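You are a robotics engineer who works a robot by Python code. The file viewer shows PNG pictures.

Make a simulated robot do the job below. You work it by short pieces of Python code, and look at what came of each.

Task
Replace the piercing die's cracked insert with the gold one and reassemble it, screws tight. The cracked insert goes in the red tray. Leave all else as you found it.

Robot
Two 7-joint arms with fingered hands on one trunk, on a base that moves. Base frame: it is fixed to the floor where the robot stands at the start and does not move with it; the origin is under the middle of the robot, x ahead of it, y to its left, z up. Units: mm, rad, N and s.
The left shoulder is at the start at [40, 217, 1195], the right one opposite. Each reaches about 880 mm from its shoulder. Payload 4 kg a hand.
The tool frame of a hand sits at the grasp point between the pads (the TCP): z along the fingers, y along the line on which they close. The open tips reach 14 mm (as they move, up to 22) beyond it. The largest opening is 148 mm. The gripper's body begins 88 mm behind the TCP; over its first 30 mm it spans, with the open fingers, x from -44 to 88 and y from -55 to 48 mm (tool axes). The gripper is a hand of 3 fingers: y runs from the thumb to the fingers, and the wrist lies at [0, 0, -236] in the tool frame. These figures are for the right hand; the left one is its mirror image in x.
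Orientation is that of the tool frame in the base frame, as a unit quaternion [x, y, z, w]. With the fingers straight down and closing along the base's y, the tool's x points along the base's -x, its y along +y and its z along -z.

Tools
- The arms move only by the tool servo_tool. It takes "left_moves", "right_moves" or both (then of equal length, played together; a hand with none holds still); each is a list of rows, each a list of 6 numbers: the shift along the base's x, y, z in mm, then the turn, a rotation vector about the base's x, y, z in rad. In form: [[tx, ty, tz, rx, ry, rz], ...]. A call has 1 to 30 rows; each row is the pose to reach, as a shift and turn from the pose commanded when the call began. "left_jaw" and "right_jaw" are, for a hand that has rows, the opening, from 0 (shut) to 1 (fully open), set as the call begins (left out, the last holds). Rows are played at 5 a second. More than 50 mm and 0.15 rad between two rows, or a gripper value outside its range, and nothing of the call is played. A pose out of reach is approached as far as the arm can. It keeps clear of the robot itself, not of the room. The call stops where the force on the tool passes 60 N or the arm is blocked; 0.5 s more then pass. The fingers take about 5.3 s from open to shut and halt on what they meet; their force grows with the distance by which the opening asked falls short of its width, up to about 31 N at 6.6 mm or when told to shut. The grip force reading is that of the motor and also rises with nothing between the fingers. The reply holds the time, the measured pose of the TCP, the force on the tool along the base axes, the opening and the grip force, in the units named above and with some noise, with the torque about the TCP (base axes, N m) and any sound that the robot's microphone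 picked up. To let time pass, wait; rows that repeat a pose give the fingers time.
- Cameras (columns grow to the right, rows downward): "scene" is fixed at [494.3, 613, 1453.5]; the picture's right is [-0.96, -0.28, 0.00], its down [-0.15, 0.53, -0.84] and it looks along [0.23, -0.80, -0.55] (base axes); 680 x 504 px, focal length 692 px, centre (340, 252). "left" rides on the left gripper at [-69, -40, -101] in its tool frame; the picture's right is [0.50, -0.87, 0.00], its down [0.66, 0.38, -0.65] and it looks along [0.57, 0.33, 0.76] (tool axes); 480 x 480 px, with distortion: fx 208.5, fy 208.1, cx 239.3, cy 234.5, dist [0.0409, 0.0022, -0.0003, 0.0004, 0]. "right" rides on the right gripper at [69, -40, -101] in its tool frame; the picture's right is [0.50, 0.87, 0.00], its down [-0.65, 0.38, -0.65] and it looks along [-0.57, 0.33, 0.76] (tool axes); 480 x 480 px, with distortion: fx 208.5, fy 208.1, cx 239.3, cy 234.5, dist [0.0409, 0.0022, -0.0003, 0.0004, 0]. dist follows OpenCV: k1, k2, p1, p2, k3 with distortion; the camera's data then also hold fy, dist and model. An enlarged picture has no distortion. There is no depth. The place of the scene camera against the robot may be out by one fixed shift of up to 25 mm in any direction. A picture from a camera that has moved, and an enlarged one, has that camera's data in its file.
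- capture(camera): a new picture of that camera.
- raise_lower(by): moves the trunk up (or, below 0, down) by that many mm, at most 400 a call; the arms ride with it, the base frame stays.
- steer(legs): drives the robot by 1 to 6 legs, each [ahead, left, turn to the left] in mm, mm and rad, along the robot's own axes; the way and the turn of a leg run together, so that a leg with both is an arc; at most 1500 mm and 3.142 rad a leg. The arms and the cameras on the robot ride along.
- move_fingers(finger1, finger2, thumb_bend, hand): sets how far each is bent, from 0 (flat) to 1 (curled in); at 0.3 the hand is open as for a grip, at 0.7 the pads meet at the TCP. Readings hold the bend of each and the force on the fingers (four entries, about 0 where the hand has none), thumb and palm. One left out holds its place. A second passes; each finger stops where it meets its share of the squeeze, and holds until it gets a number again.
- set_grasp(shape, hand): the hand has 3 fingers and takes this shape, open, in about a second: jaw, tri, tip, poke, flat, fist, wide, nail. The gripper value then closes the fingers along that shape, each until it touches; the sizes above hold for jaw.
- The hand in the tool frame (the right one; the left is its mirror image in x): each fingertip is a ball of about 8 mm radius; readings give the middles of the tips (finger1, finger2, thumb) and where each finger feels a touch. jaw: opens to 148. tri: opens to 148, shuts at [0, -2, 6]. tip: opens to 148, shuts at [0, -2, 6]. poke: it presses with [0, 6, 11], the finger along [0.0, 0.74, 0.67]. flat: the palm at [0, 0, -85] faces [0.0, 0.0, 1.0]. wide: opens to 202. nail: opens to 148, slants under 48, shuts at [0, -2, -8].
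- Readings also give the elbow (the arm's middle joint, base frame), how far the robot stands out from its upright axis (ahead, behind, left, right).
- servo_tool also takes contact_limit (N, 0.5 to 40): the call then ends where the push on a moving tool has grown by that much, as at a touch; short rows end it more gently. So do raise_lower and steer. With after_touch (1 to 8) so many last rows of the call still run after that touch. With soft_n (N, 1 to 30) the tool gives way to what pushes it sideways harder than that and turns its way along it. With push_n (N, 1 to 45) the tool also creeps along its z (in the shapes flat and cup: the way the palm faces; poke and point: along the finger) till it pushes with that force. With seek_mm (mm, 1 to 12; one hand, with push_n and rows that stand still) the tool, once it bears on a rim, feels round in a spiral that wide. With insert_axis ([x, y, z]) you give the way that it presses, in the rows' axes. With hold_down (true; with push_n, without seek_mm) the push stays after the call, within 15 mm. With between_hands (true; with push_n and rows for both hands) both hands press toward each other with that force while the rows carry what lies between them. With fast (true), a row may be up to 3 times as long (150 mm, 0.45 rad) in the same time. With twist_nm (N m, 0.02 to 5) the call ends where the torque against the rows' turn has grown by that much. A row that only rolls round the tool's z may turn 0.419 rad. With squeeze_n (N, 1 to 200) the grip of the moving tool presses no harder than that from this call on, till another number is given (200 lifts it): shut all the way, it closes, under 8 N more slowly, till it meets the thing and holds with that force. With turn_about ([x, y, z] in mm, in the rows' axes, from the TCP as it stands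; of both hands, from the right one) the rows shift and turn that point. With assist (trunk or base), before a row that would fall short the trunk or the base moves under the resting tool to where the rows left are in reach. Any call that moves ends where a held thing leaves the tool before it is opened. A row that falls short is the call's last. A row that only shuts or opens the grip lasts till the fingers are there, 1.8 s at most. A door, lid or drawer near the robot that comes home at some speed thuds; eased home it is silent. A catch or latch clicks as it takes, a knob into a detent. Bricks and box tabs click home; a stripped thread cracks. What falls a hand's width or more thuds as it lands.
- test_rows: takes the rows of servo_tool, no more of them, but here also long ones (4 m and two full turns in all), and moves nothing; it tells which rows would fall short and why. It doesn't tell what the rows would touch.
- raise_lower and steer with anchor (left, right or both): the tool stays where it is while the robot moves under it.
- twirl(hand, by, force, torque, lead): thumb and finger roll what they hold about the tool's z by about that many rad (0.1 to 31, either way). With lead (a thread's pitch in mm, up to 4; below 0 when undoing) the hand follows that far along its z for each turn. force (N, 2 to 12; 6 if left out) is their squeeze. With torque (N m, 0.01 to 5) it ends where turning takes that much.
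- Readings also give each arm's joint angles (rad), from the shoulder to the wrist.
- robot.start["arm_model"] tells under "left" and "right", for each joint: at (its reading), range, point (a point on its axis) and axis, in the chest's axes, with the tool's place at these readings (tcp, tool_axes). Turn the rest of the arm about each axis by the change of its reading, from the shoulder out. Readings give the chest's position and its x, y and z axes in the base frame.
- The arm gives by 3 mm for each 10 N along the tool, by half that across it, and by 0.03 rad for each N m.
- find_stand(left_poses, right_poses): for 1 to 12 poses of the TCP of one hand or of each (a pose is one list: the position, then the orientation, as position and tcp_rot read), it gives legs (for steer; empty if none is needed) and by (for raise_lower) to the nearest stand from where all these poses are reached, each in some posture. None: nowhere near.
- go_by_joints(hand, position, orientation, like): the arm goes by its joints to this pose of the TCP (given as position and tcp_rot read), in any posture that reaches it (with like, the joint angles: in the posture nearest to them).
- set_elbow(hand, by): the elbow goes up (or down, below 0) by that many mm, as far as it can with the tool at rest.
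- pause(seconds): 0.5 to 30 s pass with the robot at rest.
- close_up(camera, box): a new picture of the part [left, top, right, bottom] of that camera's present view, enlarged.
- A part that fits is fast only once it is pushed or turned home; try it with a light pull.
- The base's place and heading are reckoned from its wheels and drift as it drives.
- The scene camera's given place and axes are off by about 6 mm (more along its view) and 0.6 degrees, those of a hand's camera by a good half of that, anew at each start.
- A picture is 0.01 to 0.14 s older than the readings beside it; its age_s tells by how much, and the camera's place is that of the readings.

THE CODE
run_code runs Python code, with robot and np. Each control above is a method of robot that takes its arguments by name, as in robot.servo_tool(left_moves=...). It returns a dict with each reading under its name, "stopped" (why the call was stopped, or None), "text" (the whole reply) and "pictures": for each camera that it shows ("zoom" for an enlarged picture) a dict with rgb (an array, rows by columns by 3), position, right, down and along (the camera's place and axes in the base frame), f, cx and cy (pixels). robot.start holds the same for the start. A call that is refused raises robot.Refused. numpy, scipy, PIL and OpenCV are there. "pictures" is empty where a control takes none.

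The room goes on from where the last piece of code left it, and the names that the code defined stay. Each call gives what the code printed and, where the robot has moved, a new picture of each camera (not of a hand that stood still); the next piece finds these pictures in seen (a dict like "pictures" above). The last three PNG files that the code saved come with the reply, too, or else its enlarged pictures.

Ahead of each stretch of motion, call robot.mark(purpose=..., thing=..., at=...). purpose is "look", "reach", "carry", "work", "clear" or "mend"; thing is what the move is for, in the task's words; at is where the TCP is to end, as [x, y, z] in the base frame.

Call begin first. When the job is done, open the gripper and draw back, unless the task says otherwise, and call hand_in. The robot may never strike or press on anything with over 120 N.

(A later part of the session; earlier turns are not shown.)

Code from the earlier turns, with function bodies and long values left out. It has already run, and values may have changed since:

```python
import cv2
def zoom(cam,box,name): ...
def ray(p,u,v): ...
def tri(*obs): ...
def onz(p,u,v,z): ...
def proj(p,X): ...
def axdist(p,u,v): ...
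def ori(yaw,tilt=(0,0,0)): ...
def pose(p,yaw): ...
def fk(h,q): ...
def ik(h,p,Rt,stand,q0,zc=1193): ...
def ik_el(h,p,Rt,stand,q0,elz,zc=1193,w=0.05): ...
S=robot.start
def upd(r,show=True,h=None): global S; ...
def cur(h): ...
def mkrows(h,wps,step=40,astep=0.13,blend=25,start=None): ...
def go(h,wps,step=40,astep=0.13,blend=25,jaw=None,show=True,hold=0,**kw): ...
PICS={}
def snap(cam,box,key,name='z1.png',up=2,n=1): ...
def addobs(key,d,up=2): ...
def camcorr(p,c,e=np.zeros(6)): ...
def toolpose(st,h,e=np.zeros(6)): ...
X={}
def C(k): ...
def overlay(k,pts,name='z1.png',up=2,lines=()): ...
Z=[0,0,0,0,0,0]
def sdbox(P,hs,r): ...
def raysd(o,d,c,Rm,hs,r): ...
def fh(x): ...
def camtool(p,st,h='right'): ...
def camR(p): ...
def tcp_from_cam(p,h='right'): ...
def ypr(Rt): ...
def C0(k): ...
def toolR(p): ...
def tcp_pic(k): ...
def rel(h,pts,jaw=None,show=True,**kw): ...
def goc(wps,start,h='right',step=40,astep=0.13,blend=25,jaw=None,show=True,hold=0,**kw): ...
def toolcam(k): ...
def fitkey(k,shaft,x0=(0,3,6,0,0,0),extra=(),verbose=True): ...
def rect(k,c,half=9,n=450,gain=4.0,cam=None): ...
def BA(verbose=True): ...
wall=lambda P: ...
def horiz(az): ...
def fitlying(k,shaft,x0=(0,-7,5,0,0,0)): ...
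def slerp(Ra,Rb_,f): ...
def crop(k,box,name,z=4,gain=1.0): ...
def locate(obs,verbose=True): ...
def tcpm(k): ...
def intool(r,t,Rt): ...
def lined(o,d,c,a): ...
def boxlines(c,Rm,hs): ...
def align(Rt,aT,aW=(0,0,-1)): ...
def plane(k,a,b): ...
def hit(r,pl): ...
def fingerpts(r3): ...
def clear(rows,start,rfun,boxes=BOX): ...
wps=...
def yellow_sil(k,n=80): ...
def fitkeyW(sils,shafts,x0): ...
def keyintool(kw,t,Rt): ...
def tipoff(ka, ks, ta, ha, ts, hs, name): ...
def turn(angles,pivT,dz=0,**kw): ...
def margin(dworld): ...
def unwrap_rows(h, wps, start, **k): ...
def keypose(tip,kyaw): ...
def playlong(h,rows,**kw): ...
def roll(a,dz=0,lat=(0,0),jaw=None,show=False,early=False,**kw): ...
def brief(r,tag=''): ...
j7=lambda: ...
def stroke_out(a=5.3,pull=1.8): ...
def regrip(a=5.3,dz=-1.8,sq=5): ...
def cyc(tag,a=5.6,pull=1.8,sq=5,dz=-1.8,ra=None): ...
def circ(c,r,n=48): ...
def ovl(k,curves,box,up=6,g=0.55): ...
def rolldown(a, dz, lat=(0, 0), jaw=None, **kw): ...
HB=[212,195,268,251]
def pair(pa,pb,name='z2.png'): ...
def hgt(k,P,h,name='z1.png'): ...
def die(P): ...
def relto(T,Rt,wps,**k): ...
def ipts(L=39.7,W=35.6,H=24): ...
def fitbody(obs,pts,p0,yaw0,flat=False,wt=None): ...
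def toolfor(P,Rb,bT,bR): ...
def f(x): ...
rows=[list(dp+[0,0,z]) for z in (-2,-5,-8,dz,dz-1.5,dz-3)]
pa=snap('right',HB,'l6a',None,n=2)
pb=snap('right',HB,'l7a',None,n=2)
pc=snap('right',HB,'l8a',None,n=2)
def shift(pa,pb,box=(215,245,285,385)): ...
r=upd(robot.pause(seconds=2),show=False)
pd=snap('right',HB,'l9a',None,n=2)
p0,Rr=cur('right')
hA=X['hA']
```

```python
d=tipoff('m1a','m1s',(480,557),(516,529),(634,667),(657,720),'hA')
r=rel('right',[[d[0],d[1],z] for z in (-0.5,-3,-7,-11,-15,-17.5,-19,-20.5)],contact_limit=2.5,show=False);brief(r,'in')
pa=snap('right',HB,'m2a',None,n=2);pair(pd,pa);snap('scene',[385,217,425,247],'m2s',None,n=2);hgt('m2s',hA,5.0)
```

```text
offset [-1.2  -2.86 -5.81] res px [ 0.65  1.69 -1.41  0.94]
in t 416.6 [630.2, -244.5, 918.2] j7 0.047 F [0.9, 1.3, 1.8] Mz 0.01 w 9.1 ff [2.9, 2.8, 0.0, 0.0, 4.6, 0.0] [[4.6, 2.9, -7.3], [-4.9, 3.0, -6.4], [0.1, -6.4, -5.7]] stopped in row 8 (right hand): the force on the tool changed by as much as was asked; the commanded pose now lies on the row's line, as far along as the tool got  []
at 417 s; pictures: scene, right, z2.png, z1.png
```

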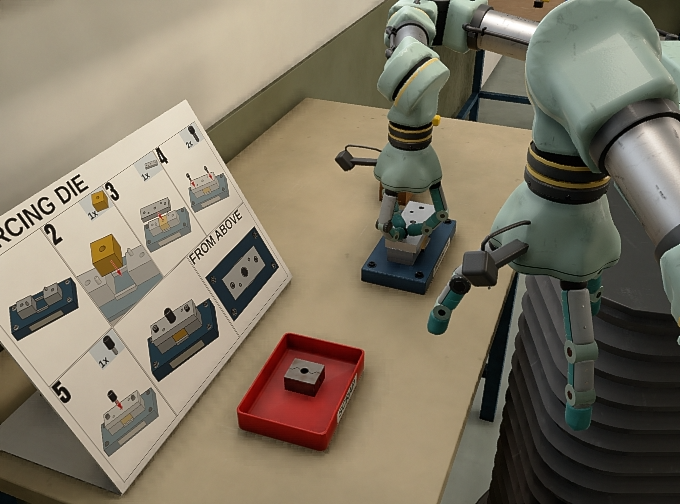

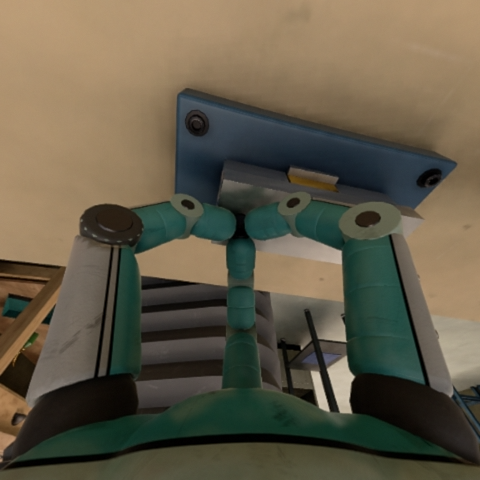

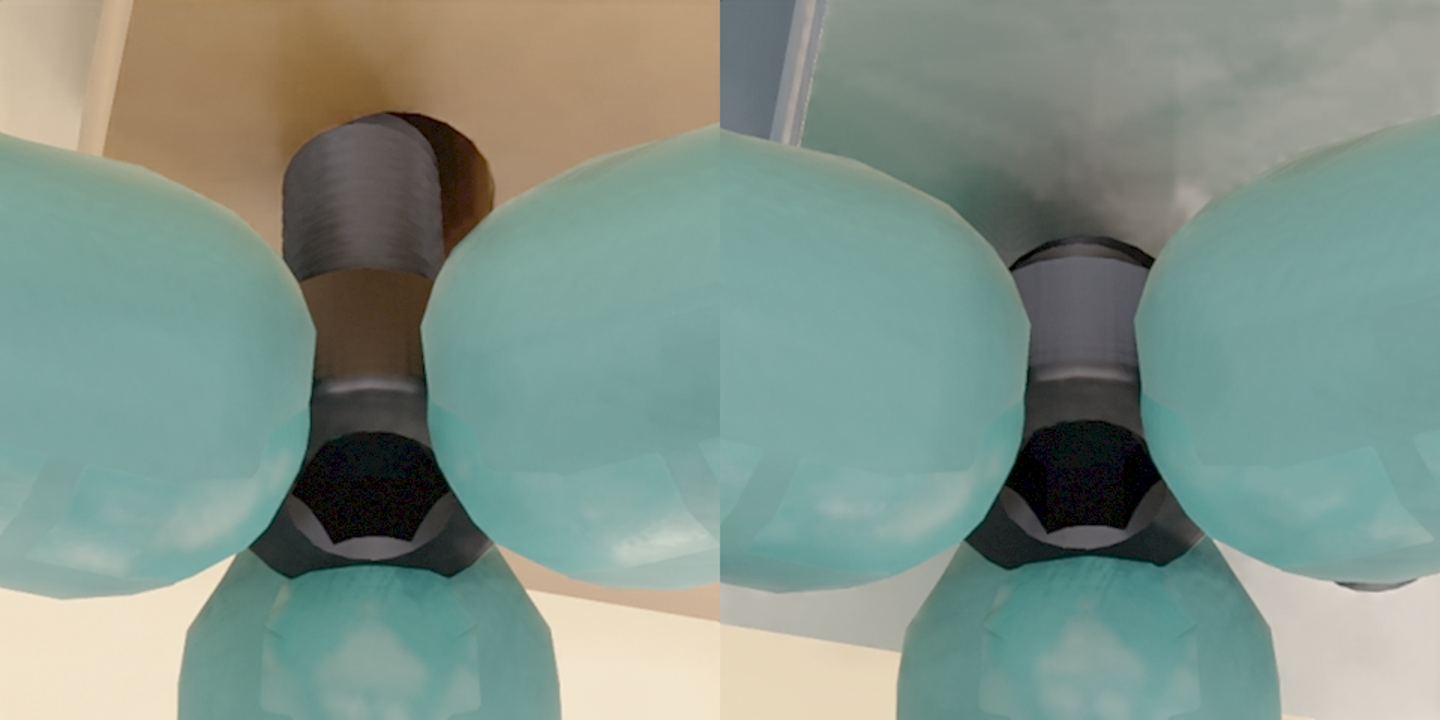

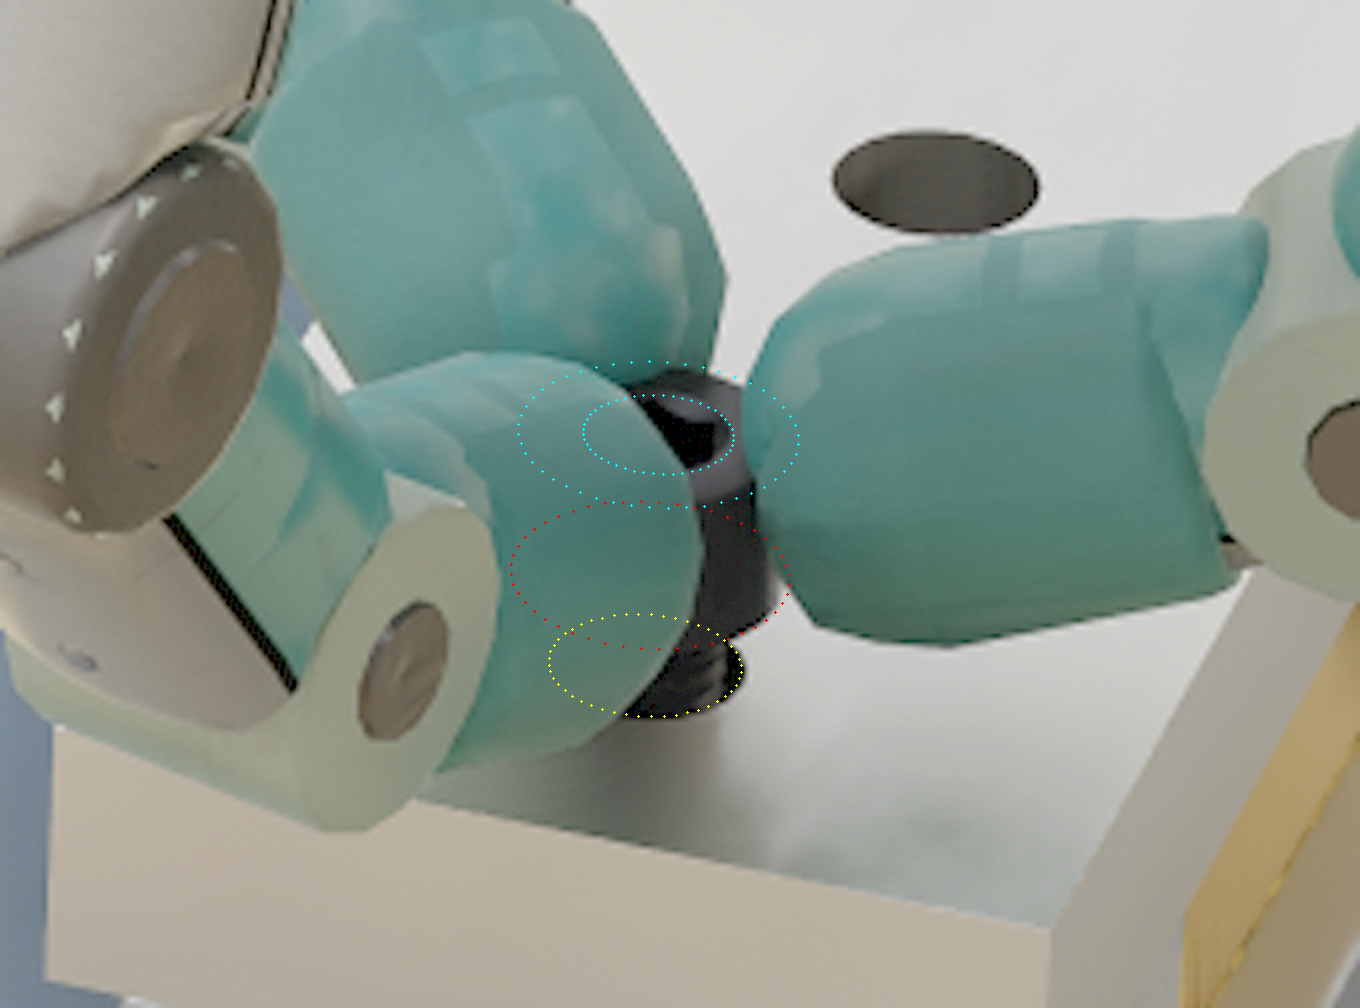

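```python
import inspect
print(cur('right'))
print(S['right'] if 'right' in S else S.keys())
```

```text
(array([ 630.2, -244.5,  918.2]), Rotation.from_matrix(array([[ 0.92, -0.39,  0.  ],
                            [-0.39, -0.92,  0.  ],
                            [ 0.  , -0.  , -1.  ]])))
dict_keys(['stopped', 'text', 'time', 'left_position', 'left_tcp_rot', 'left_force', 'left_moment', 'left_gripper_width', 'left_finger_force', 'left_shape', 'left_bend', 'left_finger forces', 'left_fingertips', 'left_joint angles', 'left_elbow', 'right_position', 'right_tcp_rot', 'right_force', 'right_moment', 'right_gripper_width', 'right_finger_force', 'right_shape', 'right_bend', 'right_finger forces', 'right_fingertips', 'right_touch', 'right_joint angles', 'right_elbow', "right joints allow a turn about the tool's z of", 'trunk travel left (down, up)', 'robot x, y, heading', 'stands out', 'chest position', 'chest axes', 'stopped in row 8 (right hand)', 'pictures'])
at 417 s; pictures: none, as the robot has not moved
```

```python
robot.mark(purpose='work',thing='second screw: turn it into the die by hand',at=[630.2,-244.5,913.5])
r=roll(-3.2,-1.0);brief(r,'cw')
print(r['text'])
snap('scene',[385,217,425,247],'a1',None,n=2);hgt('a1',X['hA'],4.4)
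snap('right',HB,'a1r','z2.png')
```

```text
cw t 418.9 [630.1, -244.8, 918.2] j7 2.936 F [0.8, 1.2, 0.4] Mz 0.03 w 8.5 ff [3.0, 3.7, 0.1, 0.0, 3.1, 0.0] [[4.6, 2.1, -6.3], [-5.6, 3.1, -5.6], [-0.3, -5.3, -6.3]] None  []
time: 418.9
left_position: [448.0, 148.2, 1078.8]
left_tcp_rot: [-0.68, 0.733, 0.001, 0.001]
left_force: [0.2, 0.5, -0.2]
left_moment: [-0.04, -0.01, 0.01]
left_gripper_width: 147.8
left_finger_force: 0.0
left_shape: jaw
left_bend: [0.3, 0.3, 0.3]
left_finger forces: [0.1, 0.1, 0.0, 0.0, 0.1, 0.0]
left_fingertips: [[-70.5, 40.3, 6.2], [71.3, 40.7, 6.0], [-0.3, -81.9, 6.4]]
left_joint angles: [1.892, 1.07, -1.223, 2.239, -2.044, 2.531, -0.058]
left_elbow: [291.0, 349.1, 1199.7]
right_position: [630.1, -244.8, 918.2]
right_tcp_rot: [0.23, 0.973, -0.001, -0.003]
right_force: [0.8, 1.2, 0.4]
right_moment: [0.0, -0.01, 0.03]
right_gripper_width: 8.5
right_finger_force: 5.5
right_shape: nail
right_bend: [0.73, 0.73, 0.62]
right_finger forces: [3.0, 3.7, 0.1, 0.0, 3.1, 0.0]
right_fingertips: [[9.9, 5.2, -8.1], [-11.7, 6.9, -9.1], [0.2, -11.2, -8.6]]
right_touch: [[4.6, 2.1, -6.3], [-5.6, 3.1, -5.6], [-0.3, -5.3, -6.3]]
right_joint angles: [1.363, 0.614, -1.196, 2.178, -2.47, 2.391, 2.936]
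right_elbow: [658.9, -510.2, 1075.2]
right joints allow a turn about the tool's z of: [0.349, -6.283]
trunk travel left (down, up): [-298.0, 208.0]
robot x, y, heading: [213.8, -218.3, 0.273]
stands out: [461.0, 276.0, 595.0, 476.0]
chest position: [218.2, -214.0, 1126.9]
chest axes: [[0.9632, 0.2686, -0.0042], [-0.2686, 0.9632, -0.0009], [0.0038, 0.002, 1.0]]
at 419 s; pictures: scene, right, z1.png, z2.png
```

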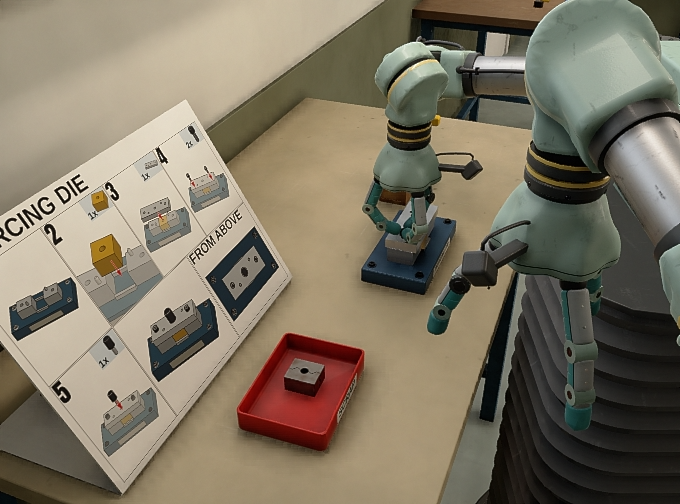

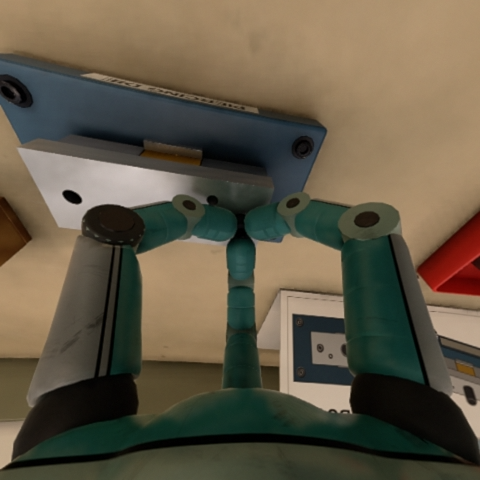

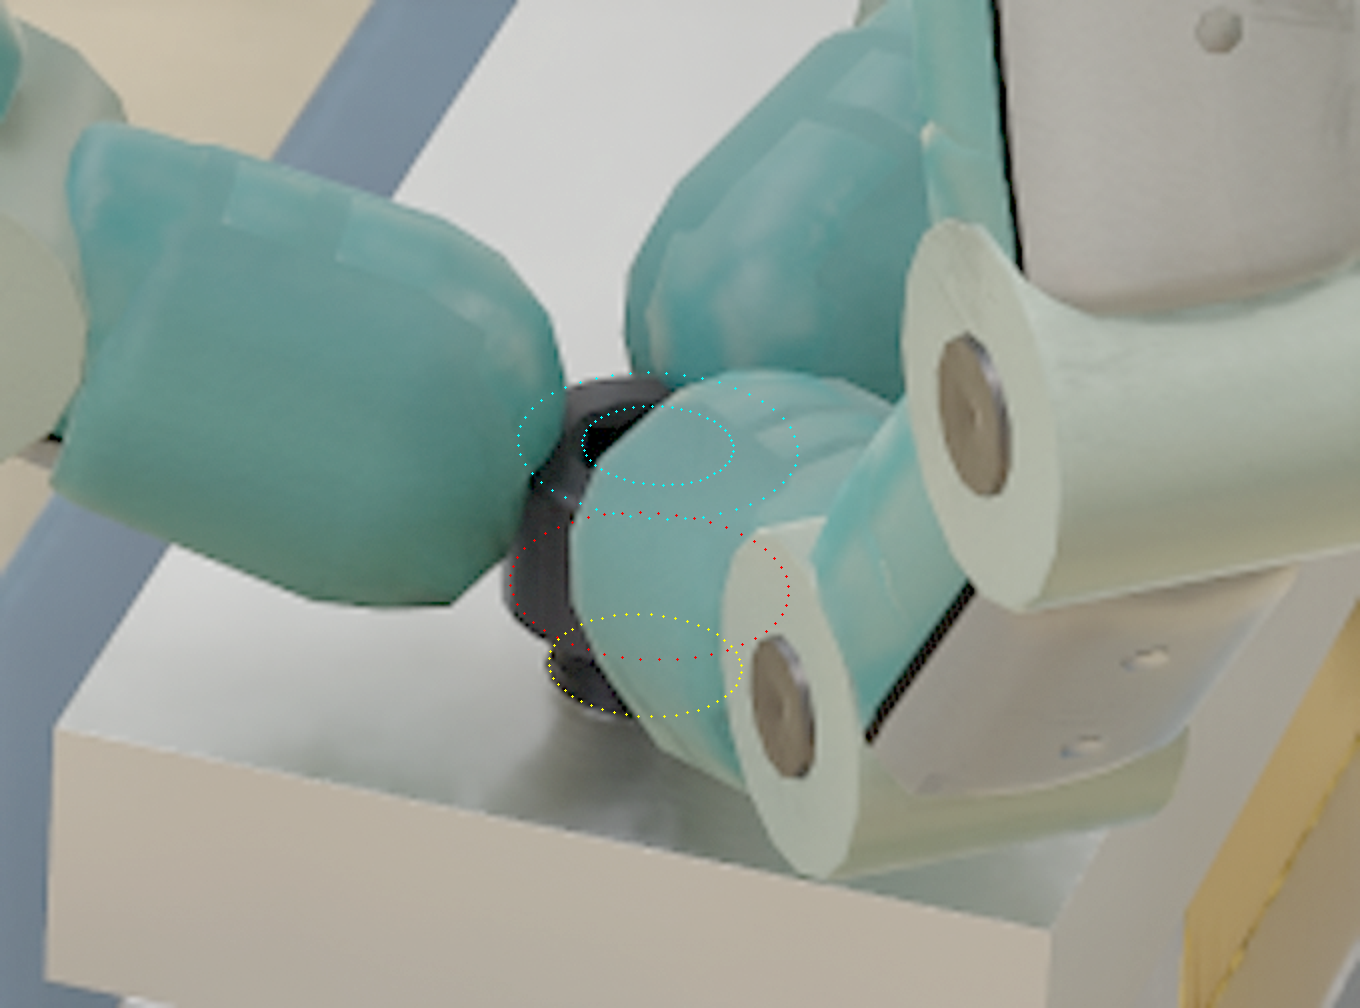

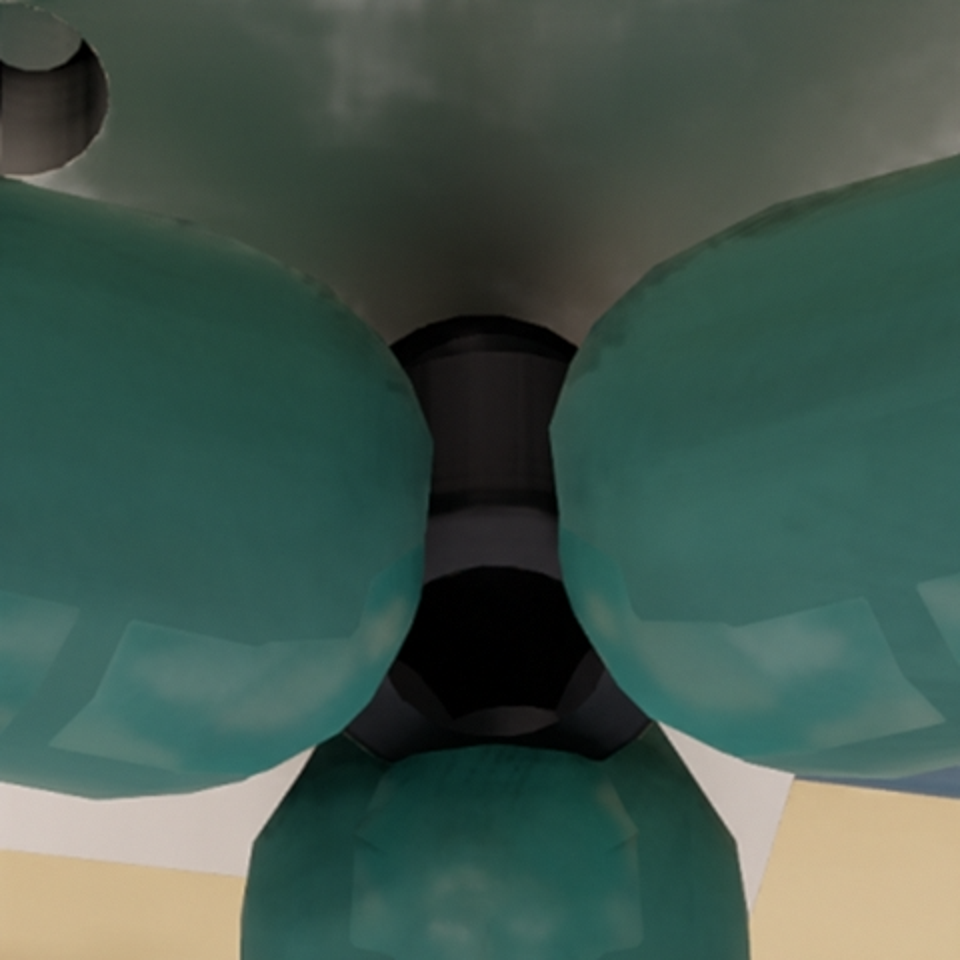

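```python
r=rel('right',[Z],jaw=0.12,show=False);brief(r,'open')
r=roll(6.0,-2.4);brief(r,'back')
r=rel('right',[Z],jaw=0,squeeze_n=5,show=False);brief(r,'grip')
r=roll(-6.0,-1.3);brief(r,'cw')
print(r['right_joint angles'],r['right_elbow'],r["right joints allow a turn about the tool's z of"])
snap('scene',[385,217,425,247],'a2',None,n=2);hgt('a2',X['hA'],3.2)
snap('right',HB,'a2r','z2.png')
```

```text
open t 419.9 [630.1, -244.8, 918.5] j7 2.932 F [-0.3, -0.3, 0.4] Mz -0.03 w 16.8 ff [0.1, 0.1, 0.0, 0.0, 0.0, 0.0] None None  []
back t 423.6 [629.9, -244.4, 914.6] j7 -2.653 F [-0.3, 0.0, -0.5] Mz 0.01 w 17.1 ff [0.0, 0.1, 0.0, 0.0, 0.0, 0.0] None None  []
grip t 424.7 [630.1, -244.3, 914.5] j7 -2.651 F [0.0, 0.4, -1.0] Mz -0.01 w 9.8 ff [2.2, 2.5, 0.0, 0.0, 1.8, 0.0] [[5.0, 4.2, -8.4], [-6.1, 2.1, -8.2], [0.9, -6.0, -8.0]] None  []
cw t 428.4 [629.9, -244.1, 914.2] j7 2.941 F [1.4, 1.7, 0.3] Mz 0.02 w 9.3 ff [3.9, 4.4, 0.1, 0.0, 2.4, 0.1] [[5.3, 3.5, -6.2], [-6.4, 3.2, -6.5], [0.5, -5.6, -8.0]] None  []
[1.354, 0.616, -1.201, 2.18, -2.473, 2.379, 2.941] [659.0, -513.0, 1071.6] [0.349, -6.283]
at 428 s; pictures: scene, right, z1.png, z2.png
```

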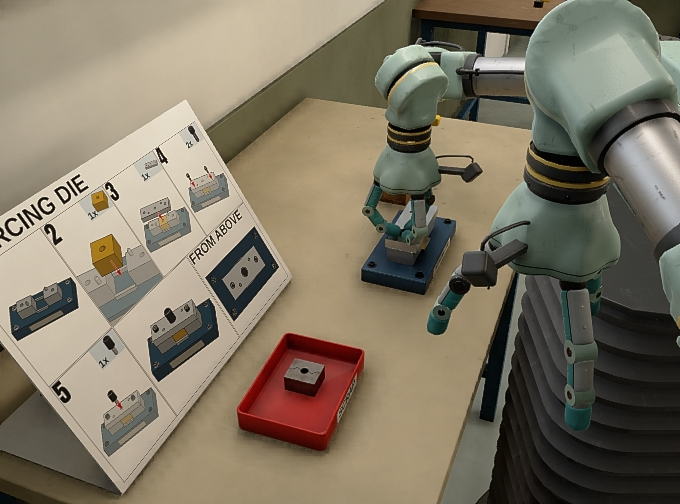

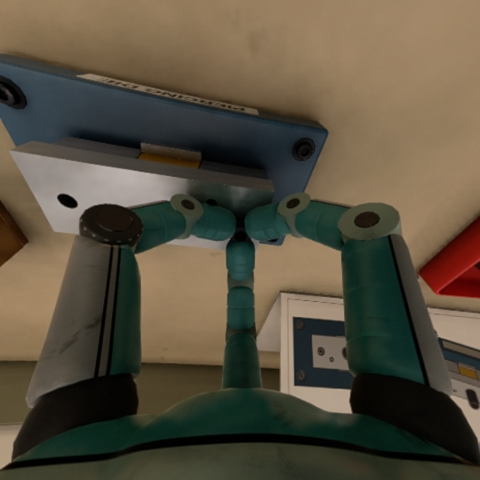

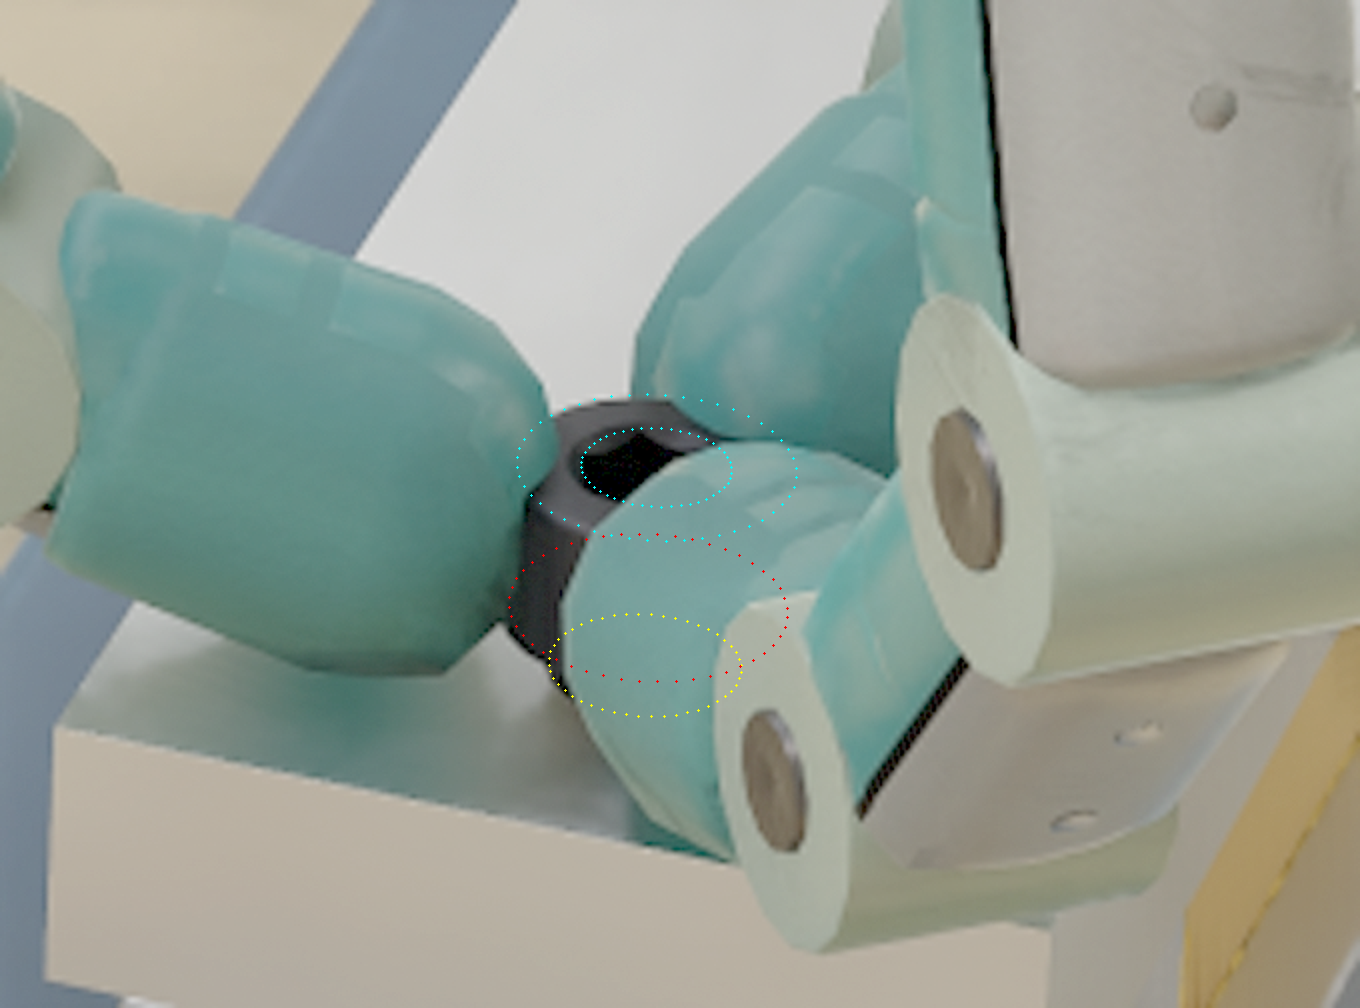

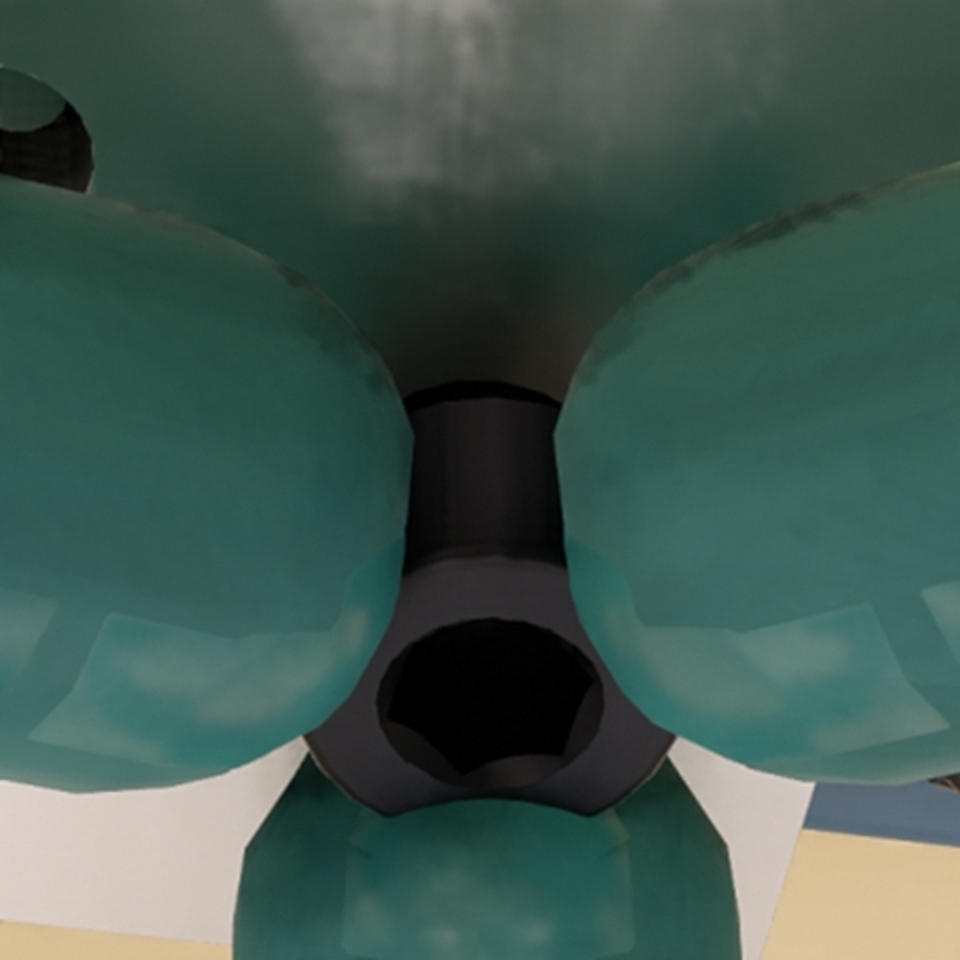

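```python
def stroke(up,dn,a=6.0,sq=5,jaw=0.12):
    r=rel('right',[Z],jaw=jaw,show=False);brief(r,'open')
    r=roll(a,up,early=True);brief(r,'back')
    r=rel('right',[Z],jaw=0,squeeze_n=sq,show=False);brief(r,'grip')
    assert r['right_gripper_width']>7 and not r['stopped']
    r=roll(-a,dn,twist_nm=0.25);brief(r,'cw')
    return r
r=stroke(0.9,-1.1)
if not r['stopped']: r=stroke(0.7,-1.0)
snap('scene',[385,217,425,247],'a3',None,n=2);hgt('a3',X['hA'],0.8)
snap('right',HB,'a3r','z2.png')
```

```text
open t 429.4 [628.8, -245.1, 914.8] j7 2.937 F [-0.3, 1.0, 0.2] Mz -0.01 w 16.3 ff [0.1, 0.1, 0.1, 0.0, 0.0, 0.0] None None  []
back t 433.1 [630.8, -244.0, 916.0] j7 -2.655 F [0.8, 0.1, -0.1] Mz 0.01 w 16.8 ff [0.0, 0.0, 0.0, 0.1, 0.1, 0.1] None None  []
grip t 434.3 [630.6, -245.2, 915.6] j7 -2.651 F [0.3, 0.0, -0.1] Mz 0.03 w 10.1 ff [3.3, 4.1, 0.1, 0.0, 2.4, 0.0] [[3.9, 4.2, -7.5], [-6.2, 4.3, -7.8], [0.0, -6.4, -8.8]] None  []
cw t 438.1 [630.5, -244.9, 915.5] j7 2.946 F [2.1, 0.0, 2.0] Mz -0.01 w 10.0 ff [2.7, 5.2, 0.0, 0.0, 3.2, 0.0] [[5.1, 2.2, -7.2], [-5.5, 3.2, -5.3], [0.1, -5.9, -7.1]] None  []
open t 439.1 [629.7, -244.0, 914.2] j7 2.943 F [0.2, -0.5, -0.3] Mz 0.01 w 16.6 ff [0.0, 0.0, 0.0, 0.0, 0.0, 0.1] None None  []
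back t 442.9 [629.7, -243.9, 914.4] j7 -2.644 F [-0.8, -1.0, 0.8] Mz 0.0 w 17.9 ff [0.0, 0.1, 0.1, 0.0, 0.0, 0.0] None None  []
grip t 443.9 [631.0, -243.6, 914.3] j7 -2.642 F [0.9, 0.2, 0.0] Mz 0.05 w 9.1 ff [2.8, 3.5, 0.1, 0.1, 1.9, 0.0] [[5.0, 4.2, -6.7], [-6.1, 2.9, -7.8], [0.9, -5.0, -7.4]] None  []
cw t 447.7 [631.3, -243.6, 913.9] j7 2.946 F [0.6, 0.0, -0.1] Mz -0.01 w 8.4 ff [3.0, 3.2, 0.0, 0.0, 2.5, 0.0] [[5.4, 4.6, -7.3], [-5.8, 1.9, -7.0], [1.1, -4.6, -8.0]] None  []
at 448 s; pictures: scene, z1.png, z2.png
```

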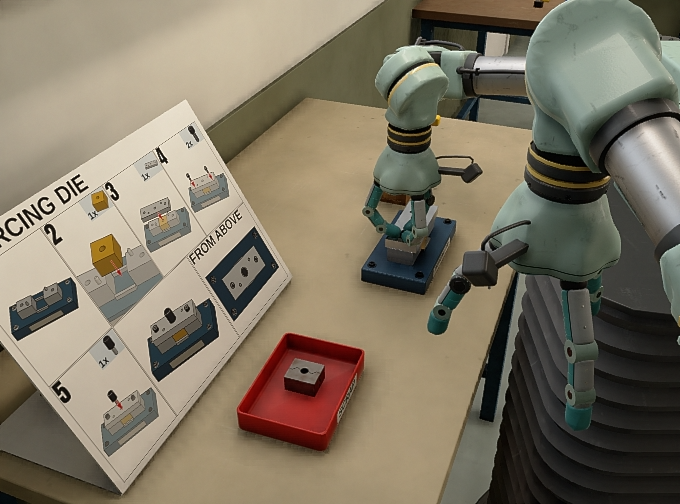

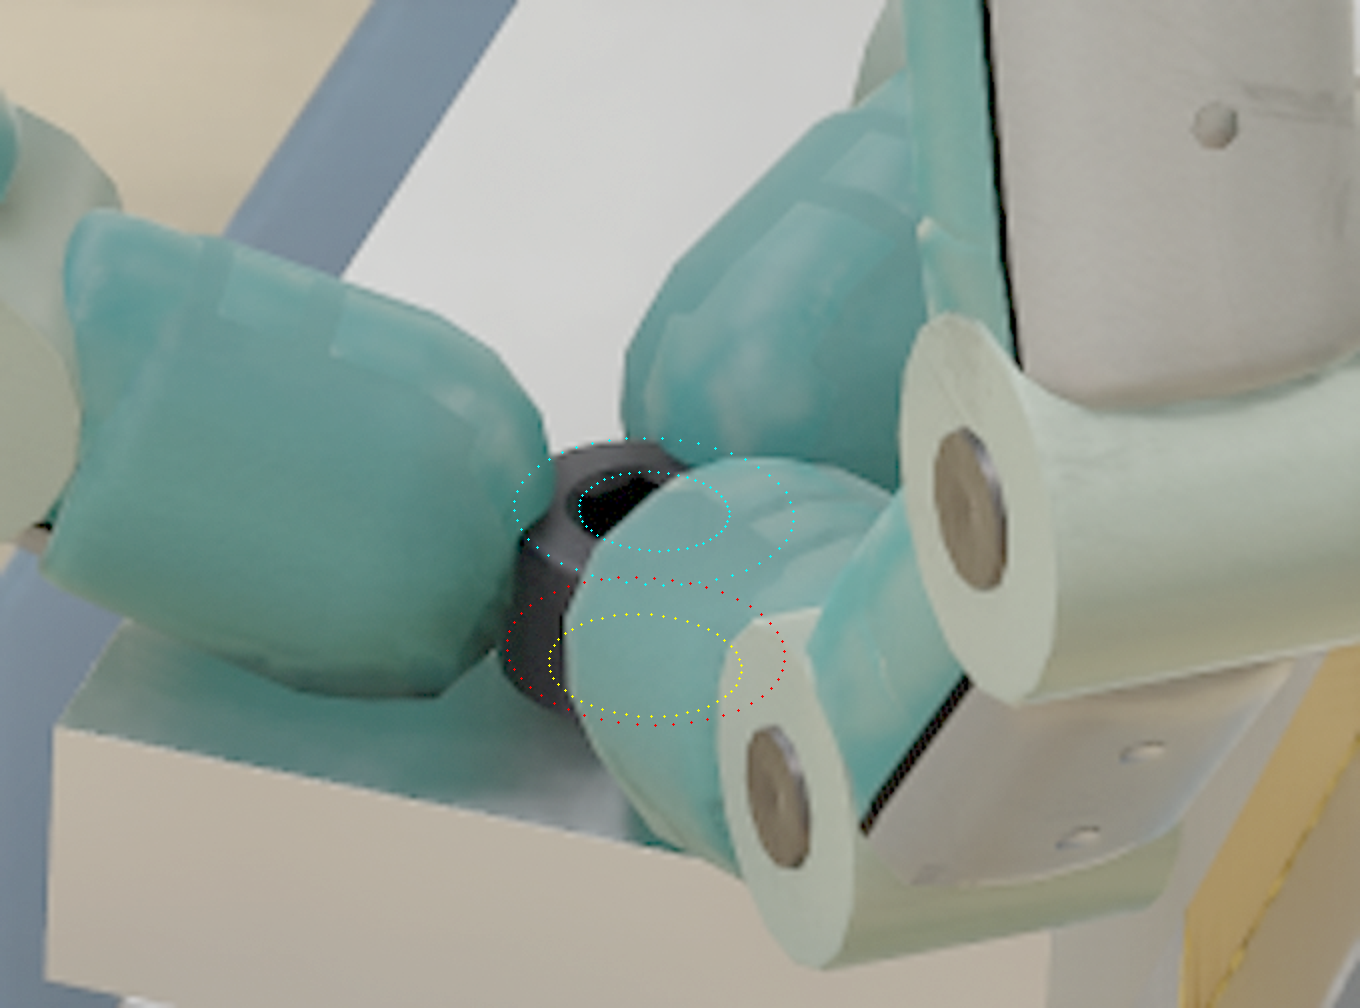

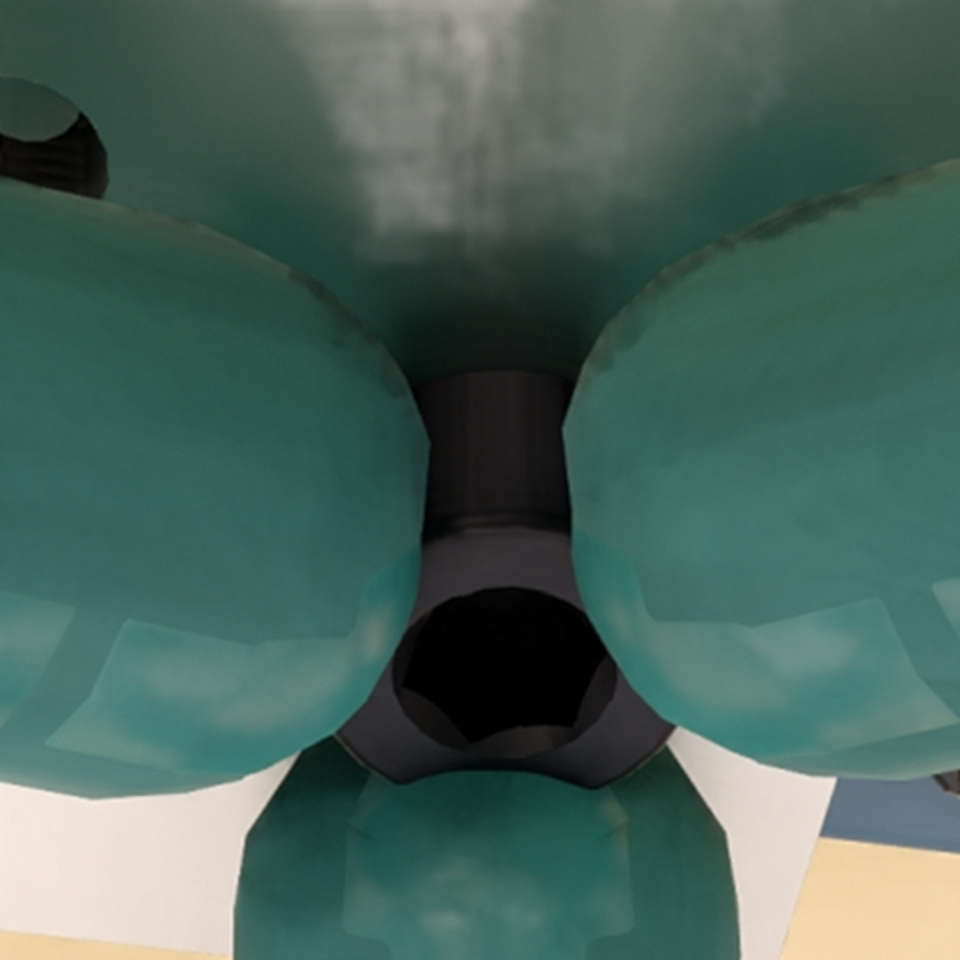

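```python
r=rel('right',[Z],jaw=0.12,show=False);brief(r,'open')
r=roll(6.0,0.0,lat=(-0.4,-0.4),early=True);brief(r,'back')
r=rel('right',[Z],jaw=0,squeeze_n=5,show=False);brief(r,'grip')
snap('right',HB,'a4r0',None)
assert r['right_gripper_width']>7
r=roll(-4.7,-0.7,twist_nm=0.2);brief(r,'cw')
print(r['right_moment'])
snap('scene',[385,217,425,247],'a4',None,n=2);hgt('a4',X['hA'],0.0)
snap('right',HB,'a4r',None);pair(PICS['a4r0'],PICS['a4r'])
```

```text
open t 448.6 [630.3, -245.5, 913.8] j7 2.944 F [0.0, 0.4, 0.6] Mz 0.0 w 16.4 ff [0.1, 0.1, 0.0, 0.0, 0.1, 0.0] None None  []
back t 452.3 [630.2, -246.0, 913.4] j7 -2.648 F [-0.9, 0.2, 0.6] Mz 0.01 w 17.2 ff [0.0, 0.6, 0.1, 0.1, 0.1, 0.0] [None, [-15.1, 8.5, -0.2], None] None  []
grip t 453.5 [630.3, -245.5, 913.3] j7 -2.646 F [-0.5, 2.1, 0.6] Mz 0.01 w 9.3 ff [4.2, 3.1, 0.1, 0.0, 1.8, 0.1] [[5.7, 4.3, -7.0], [-6.4, 4.2, -7.8], [1.3, -6.4, -8.6]] None  []
cw t 456.7 [630.9, -244.4, 913.7] j7 1.833 F [2.1, 3.1, 0.5] Mz 0.03 w 9.4 ff [2.2, 4.4, 0.0, 0.0, 3.5, 0.1] [[3.5, 2.9, -7.3], [-6.1, 3.3, -5.0], [-0.4, -6.2, -6.0]] None  []
[0.03, 0.01, 0.03]
at 457 s; pictures: scene, right, z1.png, z2.png
```

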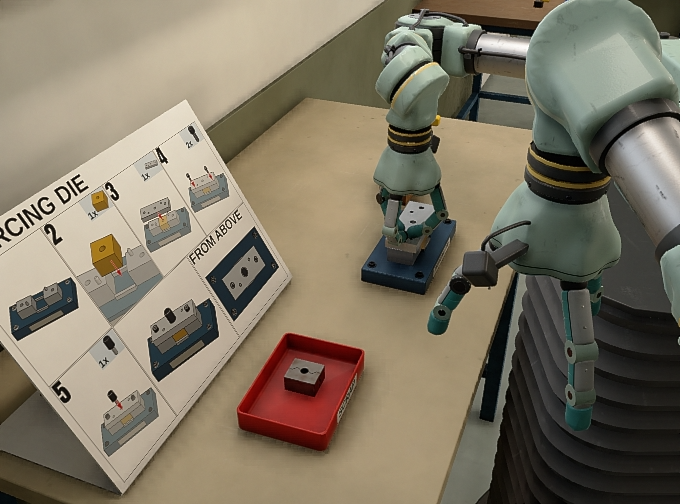

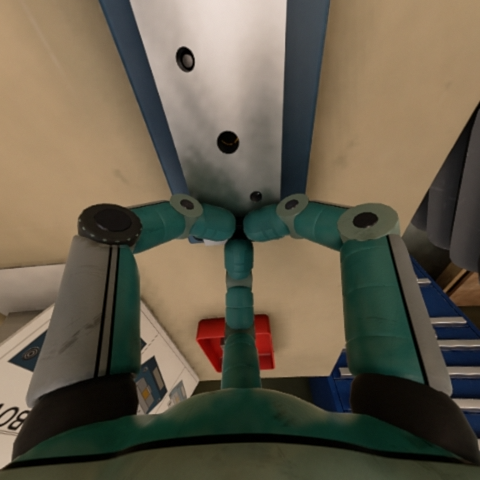

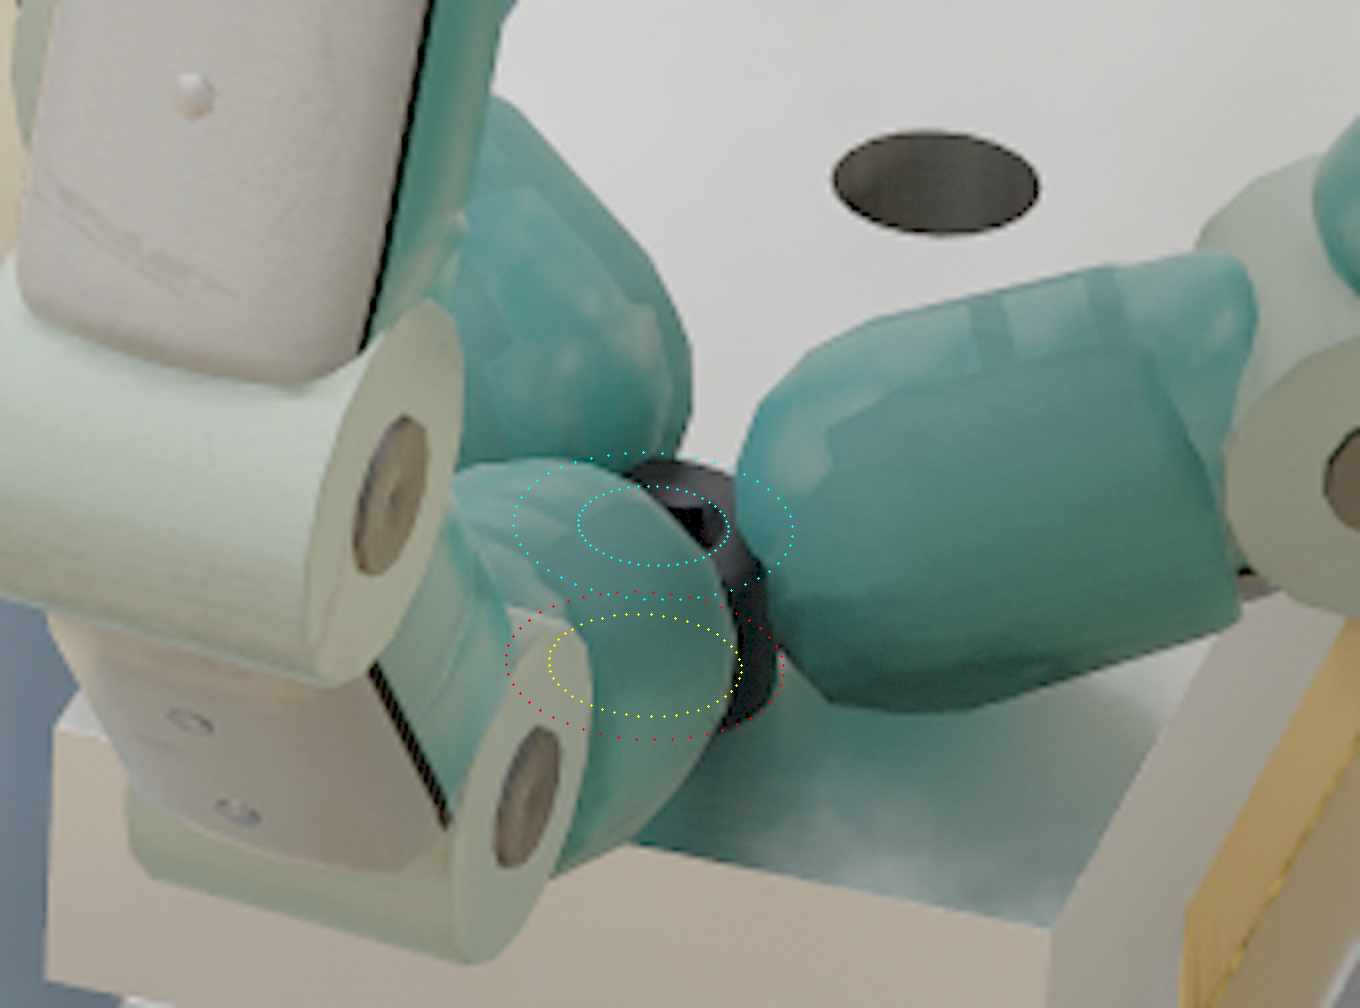

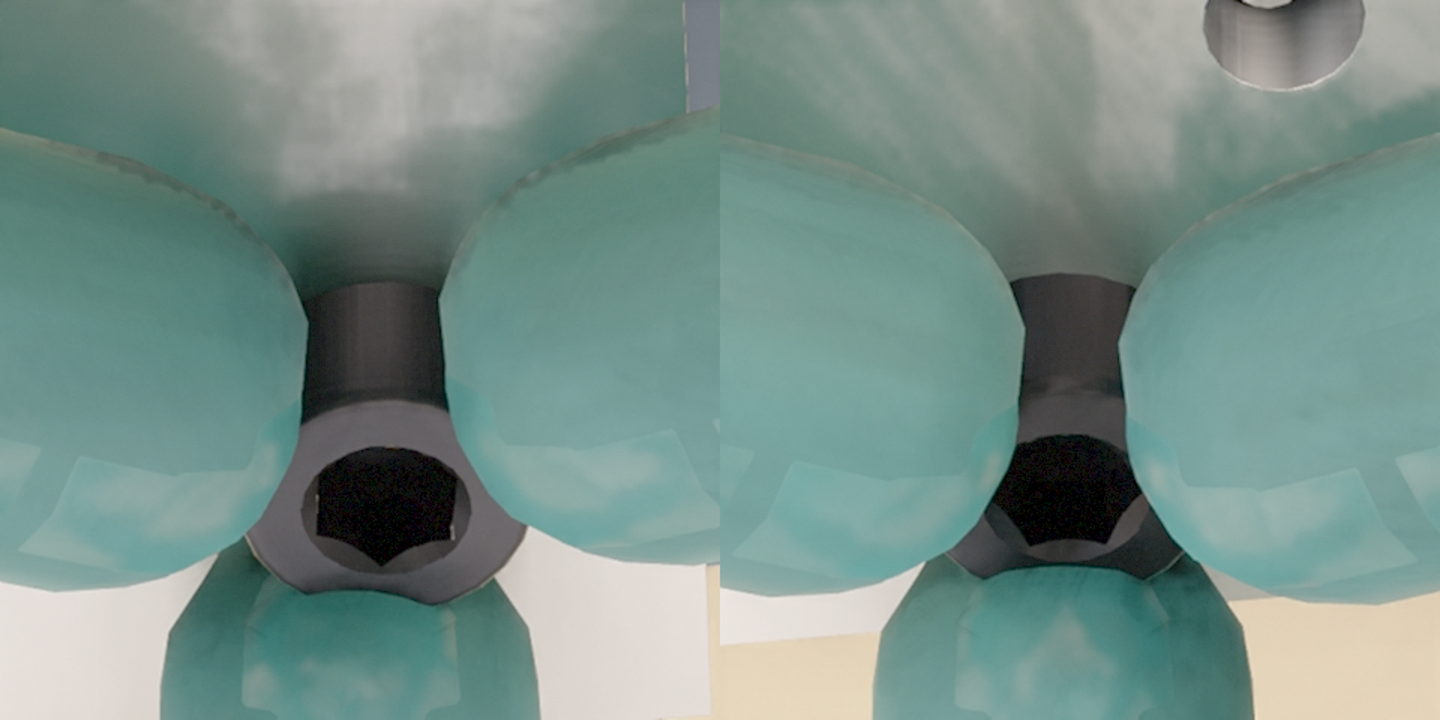

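```python
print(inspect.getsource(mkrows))
robot.mark(purpose='clear',thing='second screw',at=[631,-246,935])
r=rel('right',[Z],jaw=0.15,show=False);brief(r,'open')
robot.mark(purpose='reach',thing='first screw, in the block',at=[685.5,-496.5,891.5])
p,Rr=cur('right');print(ypr(Rr))
wps=[([p[0],p[1]-1,938],ori(56,0)),([660,-380,945],ori(120,0)),([685.5,-496.5,938],ori(174,0)),([685.5,-496.5,903],ori(174,0))]
rows=mkrows('right',wps,40,0.14,18);print(len(rows));print(np.round(rows,2))
print(robot.test_rows(right_moves=rows)['text'])
```

```text
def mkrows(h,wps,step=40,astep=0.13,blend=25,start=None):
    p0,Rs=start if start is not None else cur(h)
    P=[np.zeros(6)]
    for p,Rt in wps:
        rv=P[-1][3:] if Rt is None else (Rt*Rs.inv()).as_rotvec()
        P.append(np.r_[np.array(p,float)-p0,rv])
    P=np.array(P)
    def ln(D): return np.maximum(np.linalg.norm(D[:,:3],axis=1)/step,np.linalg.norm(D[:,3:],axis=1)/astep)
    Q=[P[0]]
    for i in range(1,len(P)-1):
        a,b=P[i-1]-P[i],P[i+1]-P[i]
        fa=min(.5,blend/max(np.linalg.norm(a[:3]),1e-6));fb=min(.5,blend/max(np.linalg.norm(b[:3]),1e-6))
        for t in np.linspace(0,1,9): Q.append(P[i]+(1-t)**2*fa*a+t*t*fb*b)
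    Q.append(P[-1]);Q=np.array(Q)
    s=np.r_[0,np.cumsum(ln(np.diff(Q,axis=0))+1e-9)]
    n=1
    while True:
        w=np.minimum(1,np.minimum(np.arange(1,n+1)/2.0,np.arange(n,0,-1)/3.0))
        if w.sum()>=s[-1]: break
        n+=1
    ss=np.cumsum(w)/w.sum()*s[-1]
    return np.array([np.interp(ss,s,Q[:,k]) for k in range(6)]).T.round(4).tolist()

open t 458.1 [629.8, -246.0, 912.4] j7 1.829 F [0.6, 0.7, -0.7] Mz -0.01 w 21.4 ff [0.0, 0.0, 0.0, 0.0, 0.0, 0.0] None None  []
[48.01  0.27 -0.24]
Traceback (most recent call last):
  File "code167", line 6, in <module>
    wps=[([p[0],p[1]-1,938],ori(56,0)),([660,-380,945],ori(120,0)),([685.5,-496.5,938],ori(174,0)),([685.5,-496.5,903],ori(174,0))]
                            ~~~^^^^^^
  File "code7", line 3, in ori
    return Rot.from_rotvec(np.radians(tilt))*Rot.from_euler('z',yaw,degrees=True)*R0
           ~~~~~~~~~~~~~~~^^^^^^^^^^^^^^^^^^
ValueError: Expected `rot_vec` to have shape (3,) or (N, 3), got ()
at 458 s; pictures: scene, right
```

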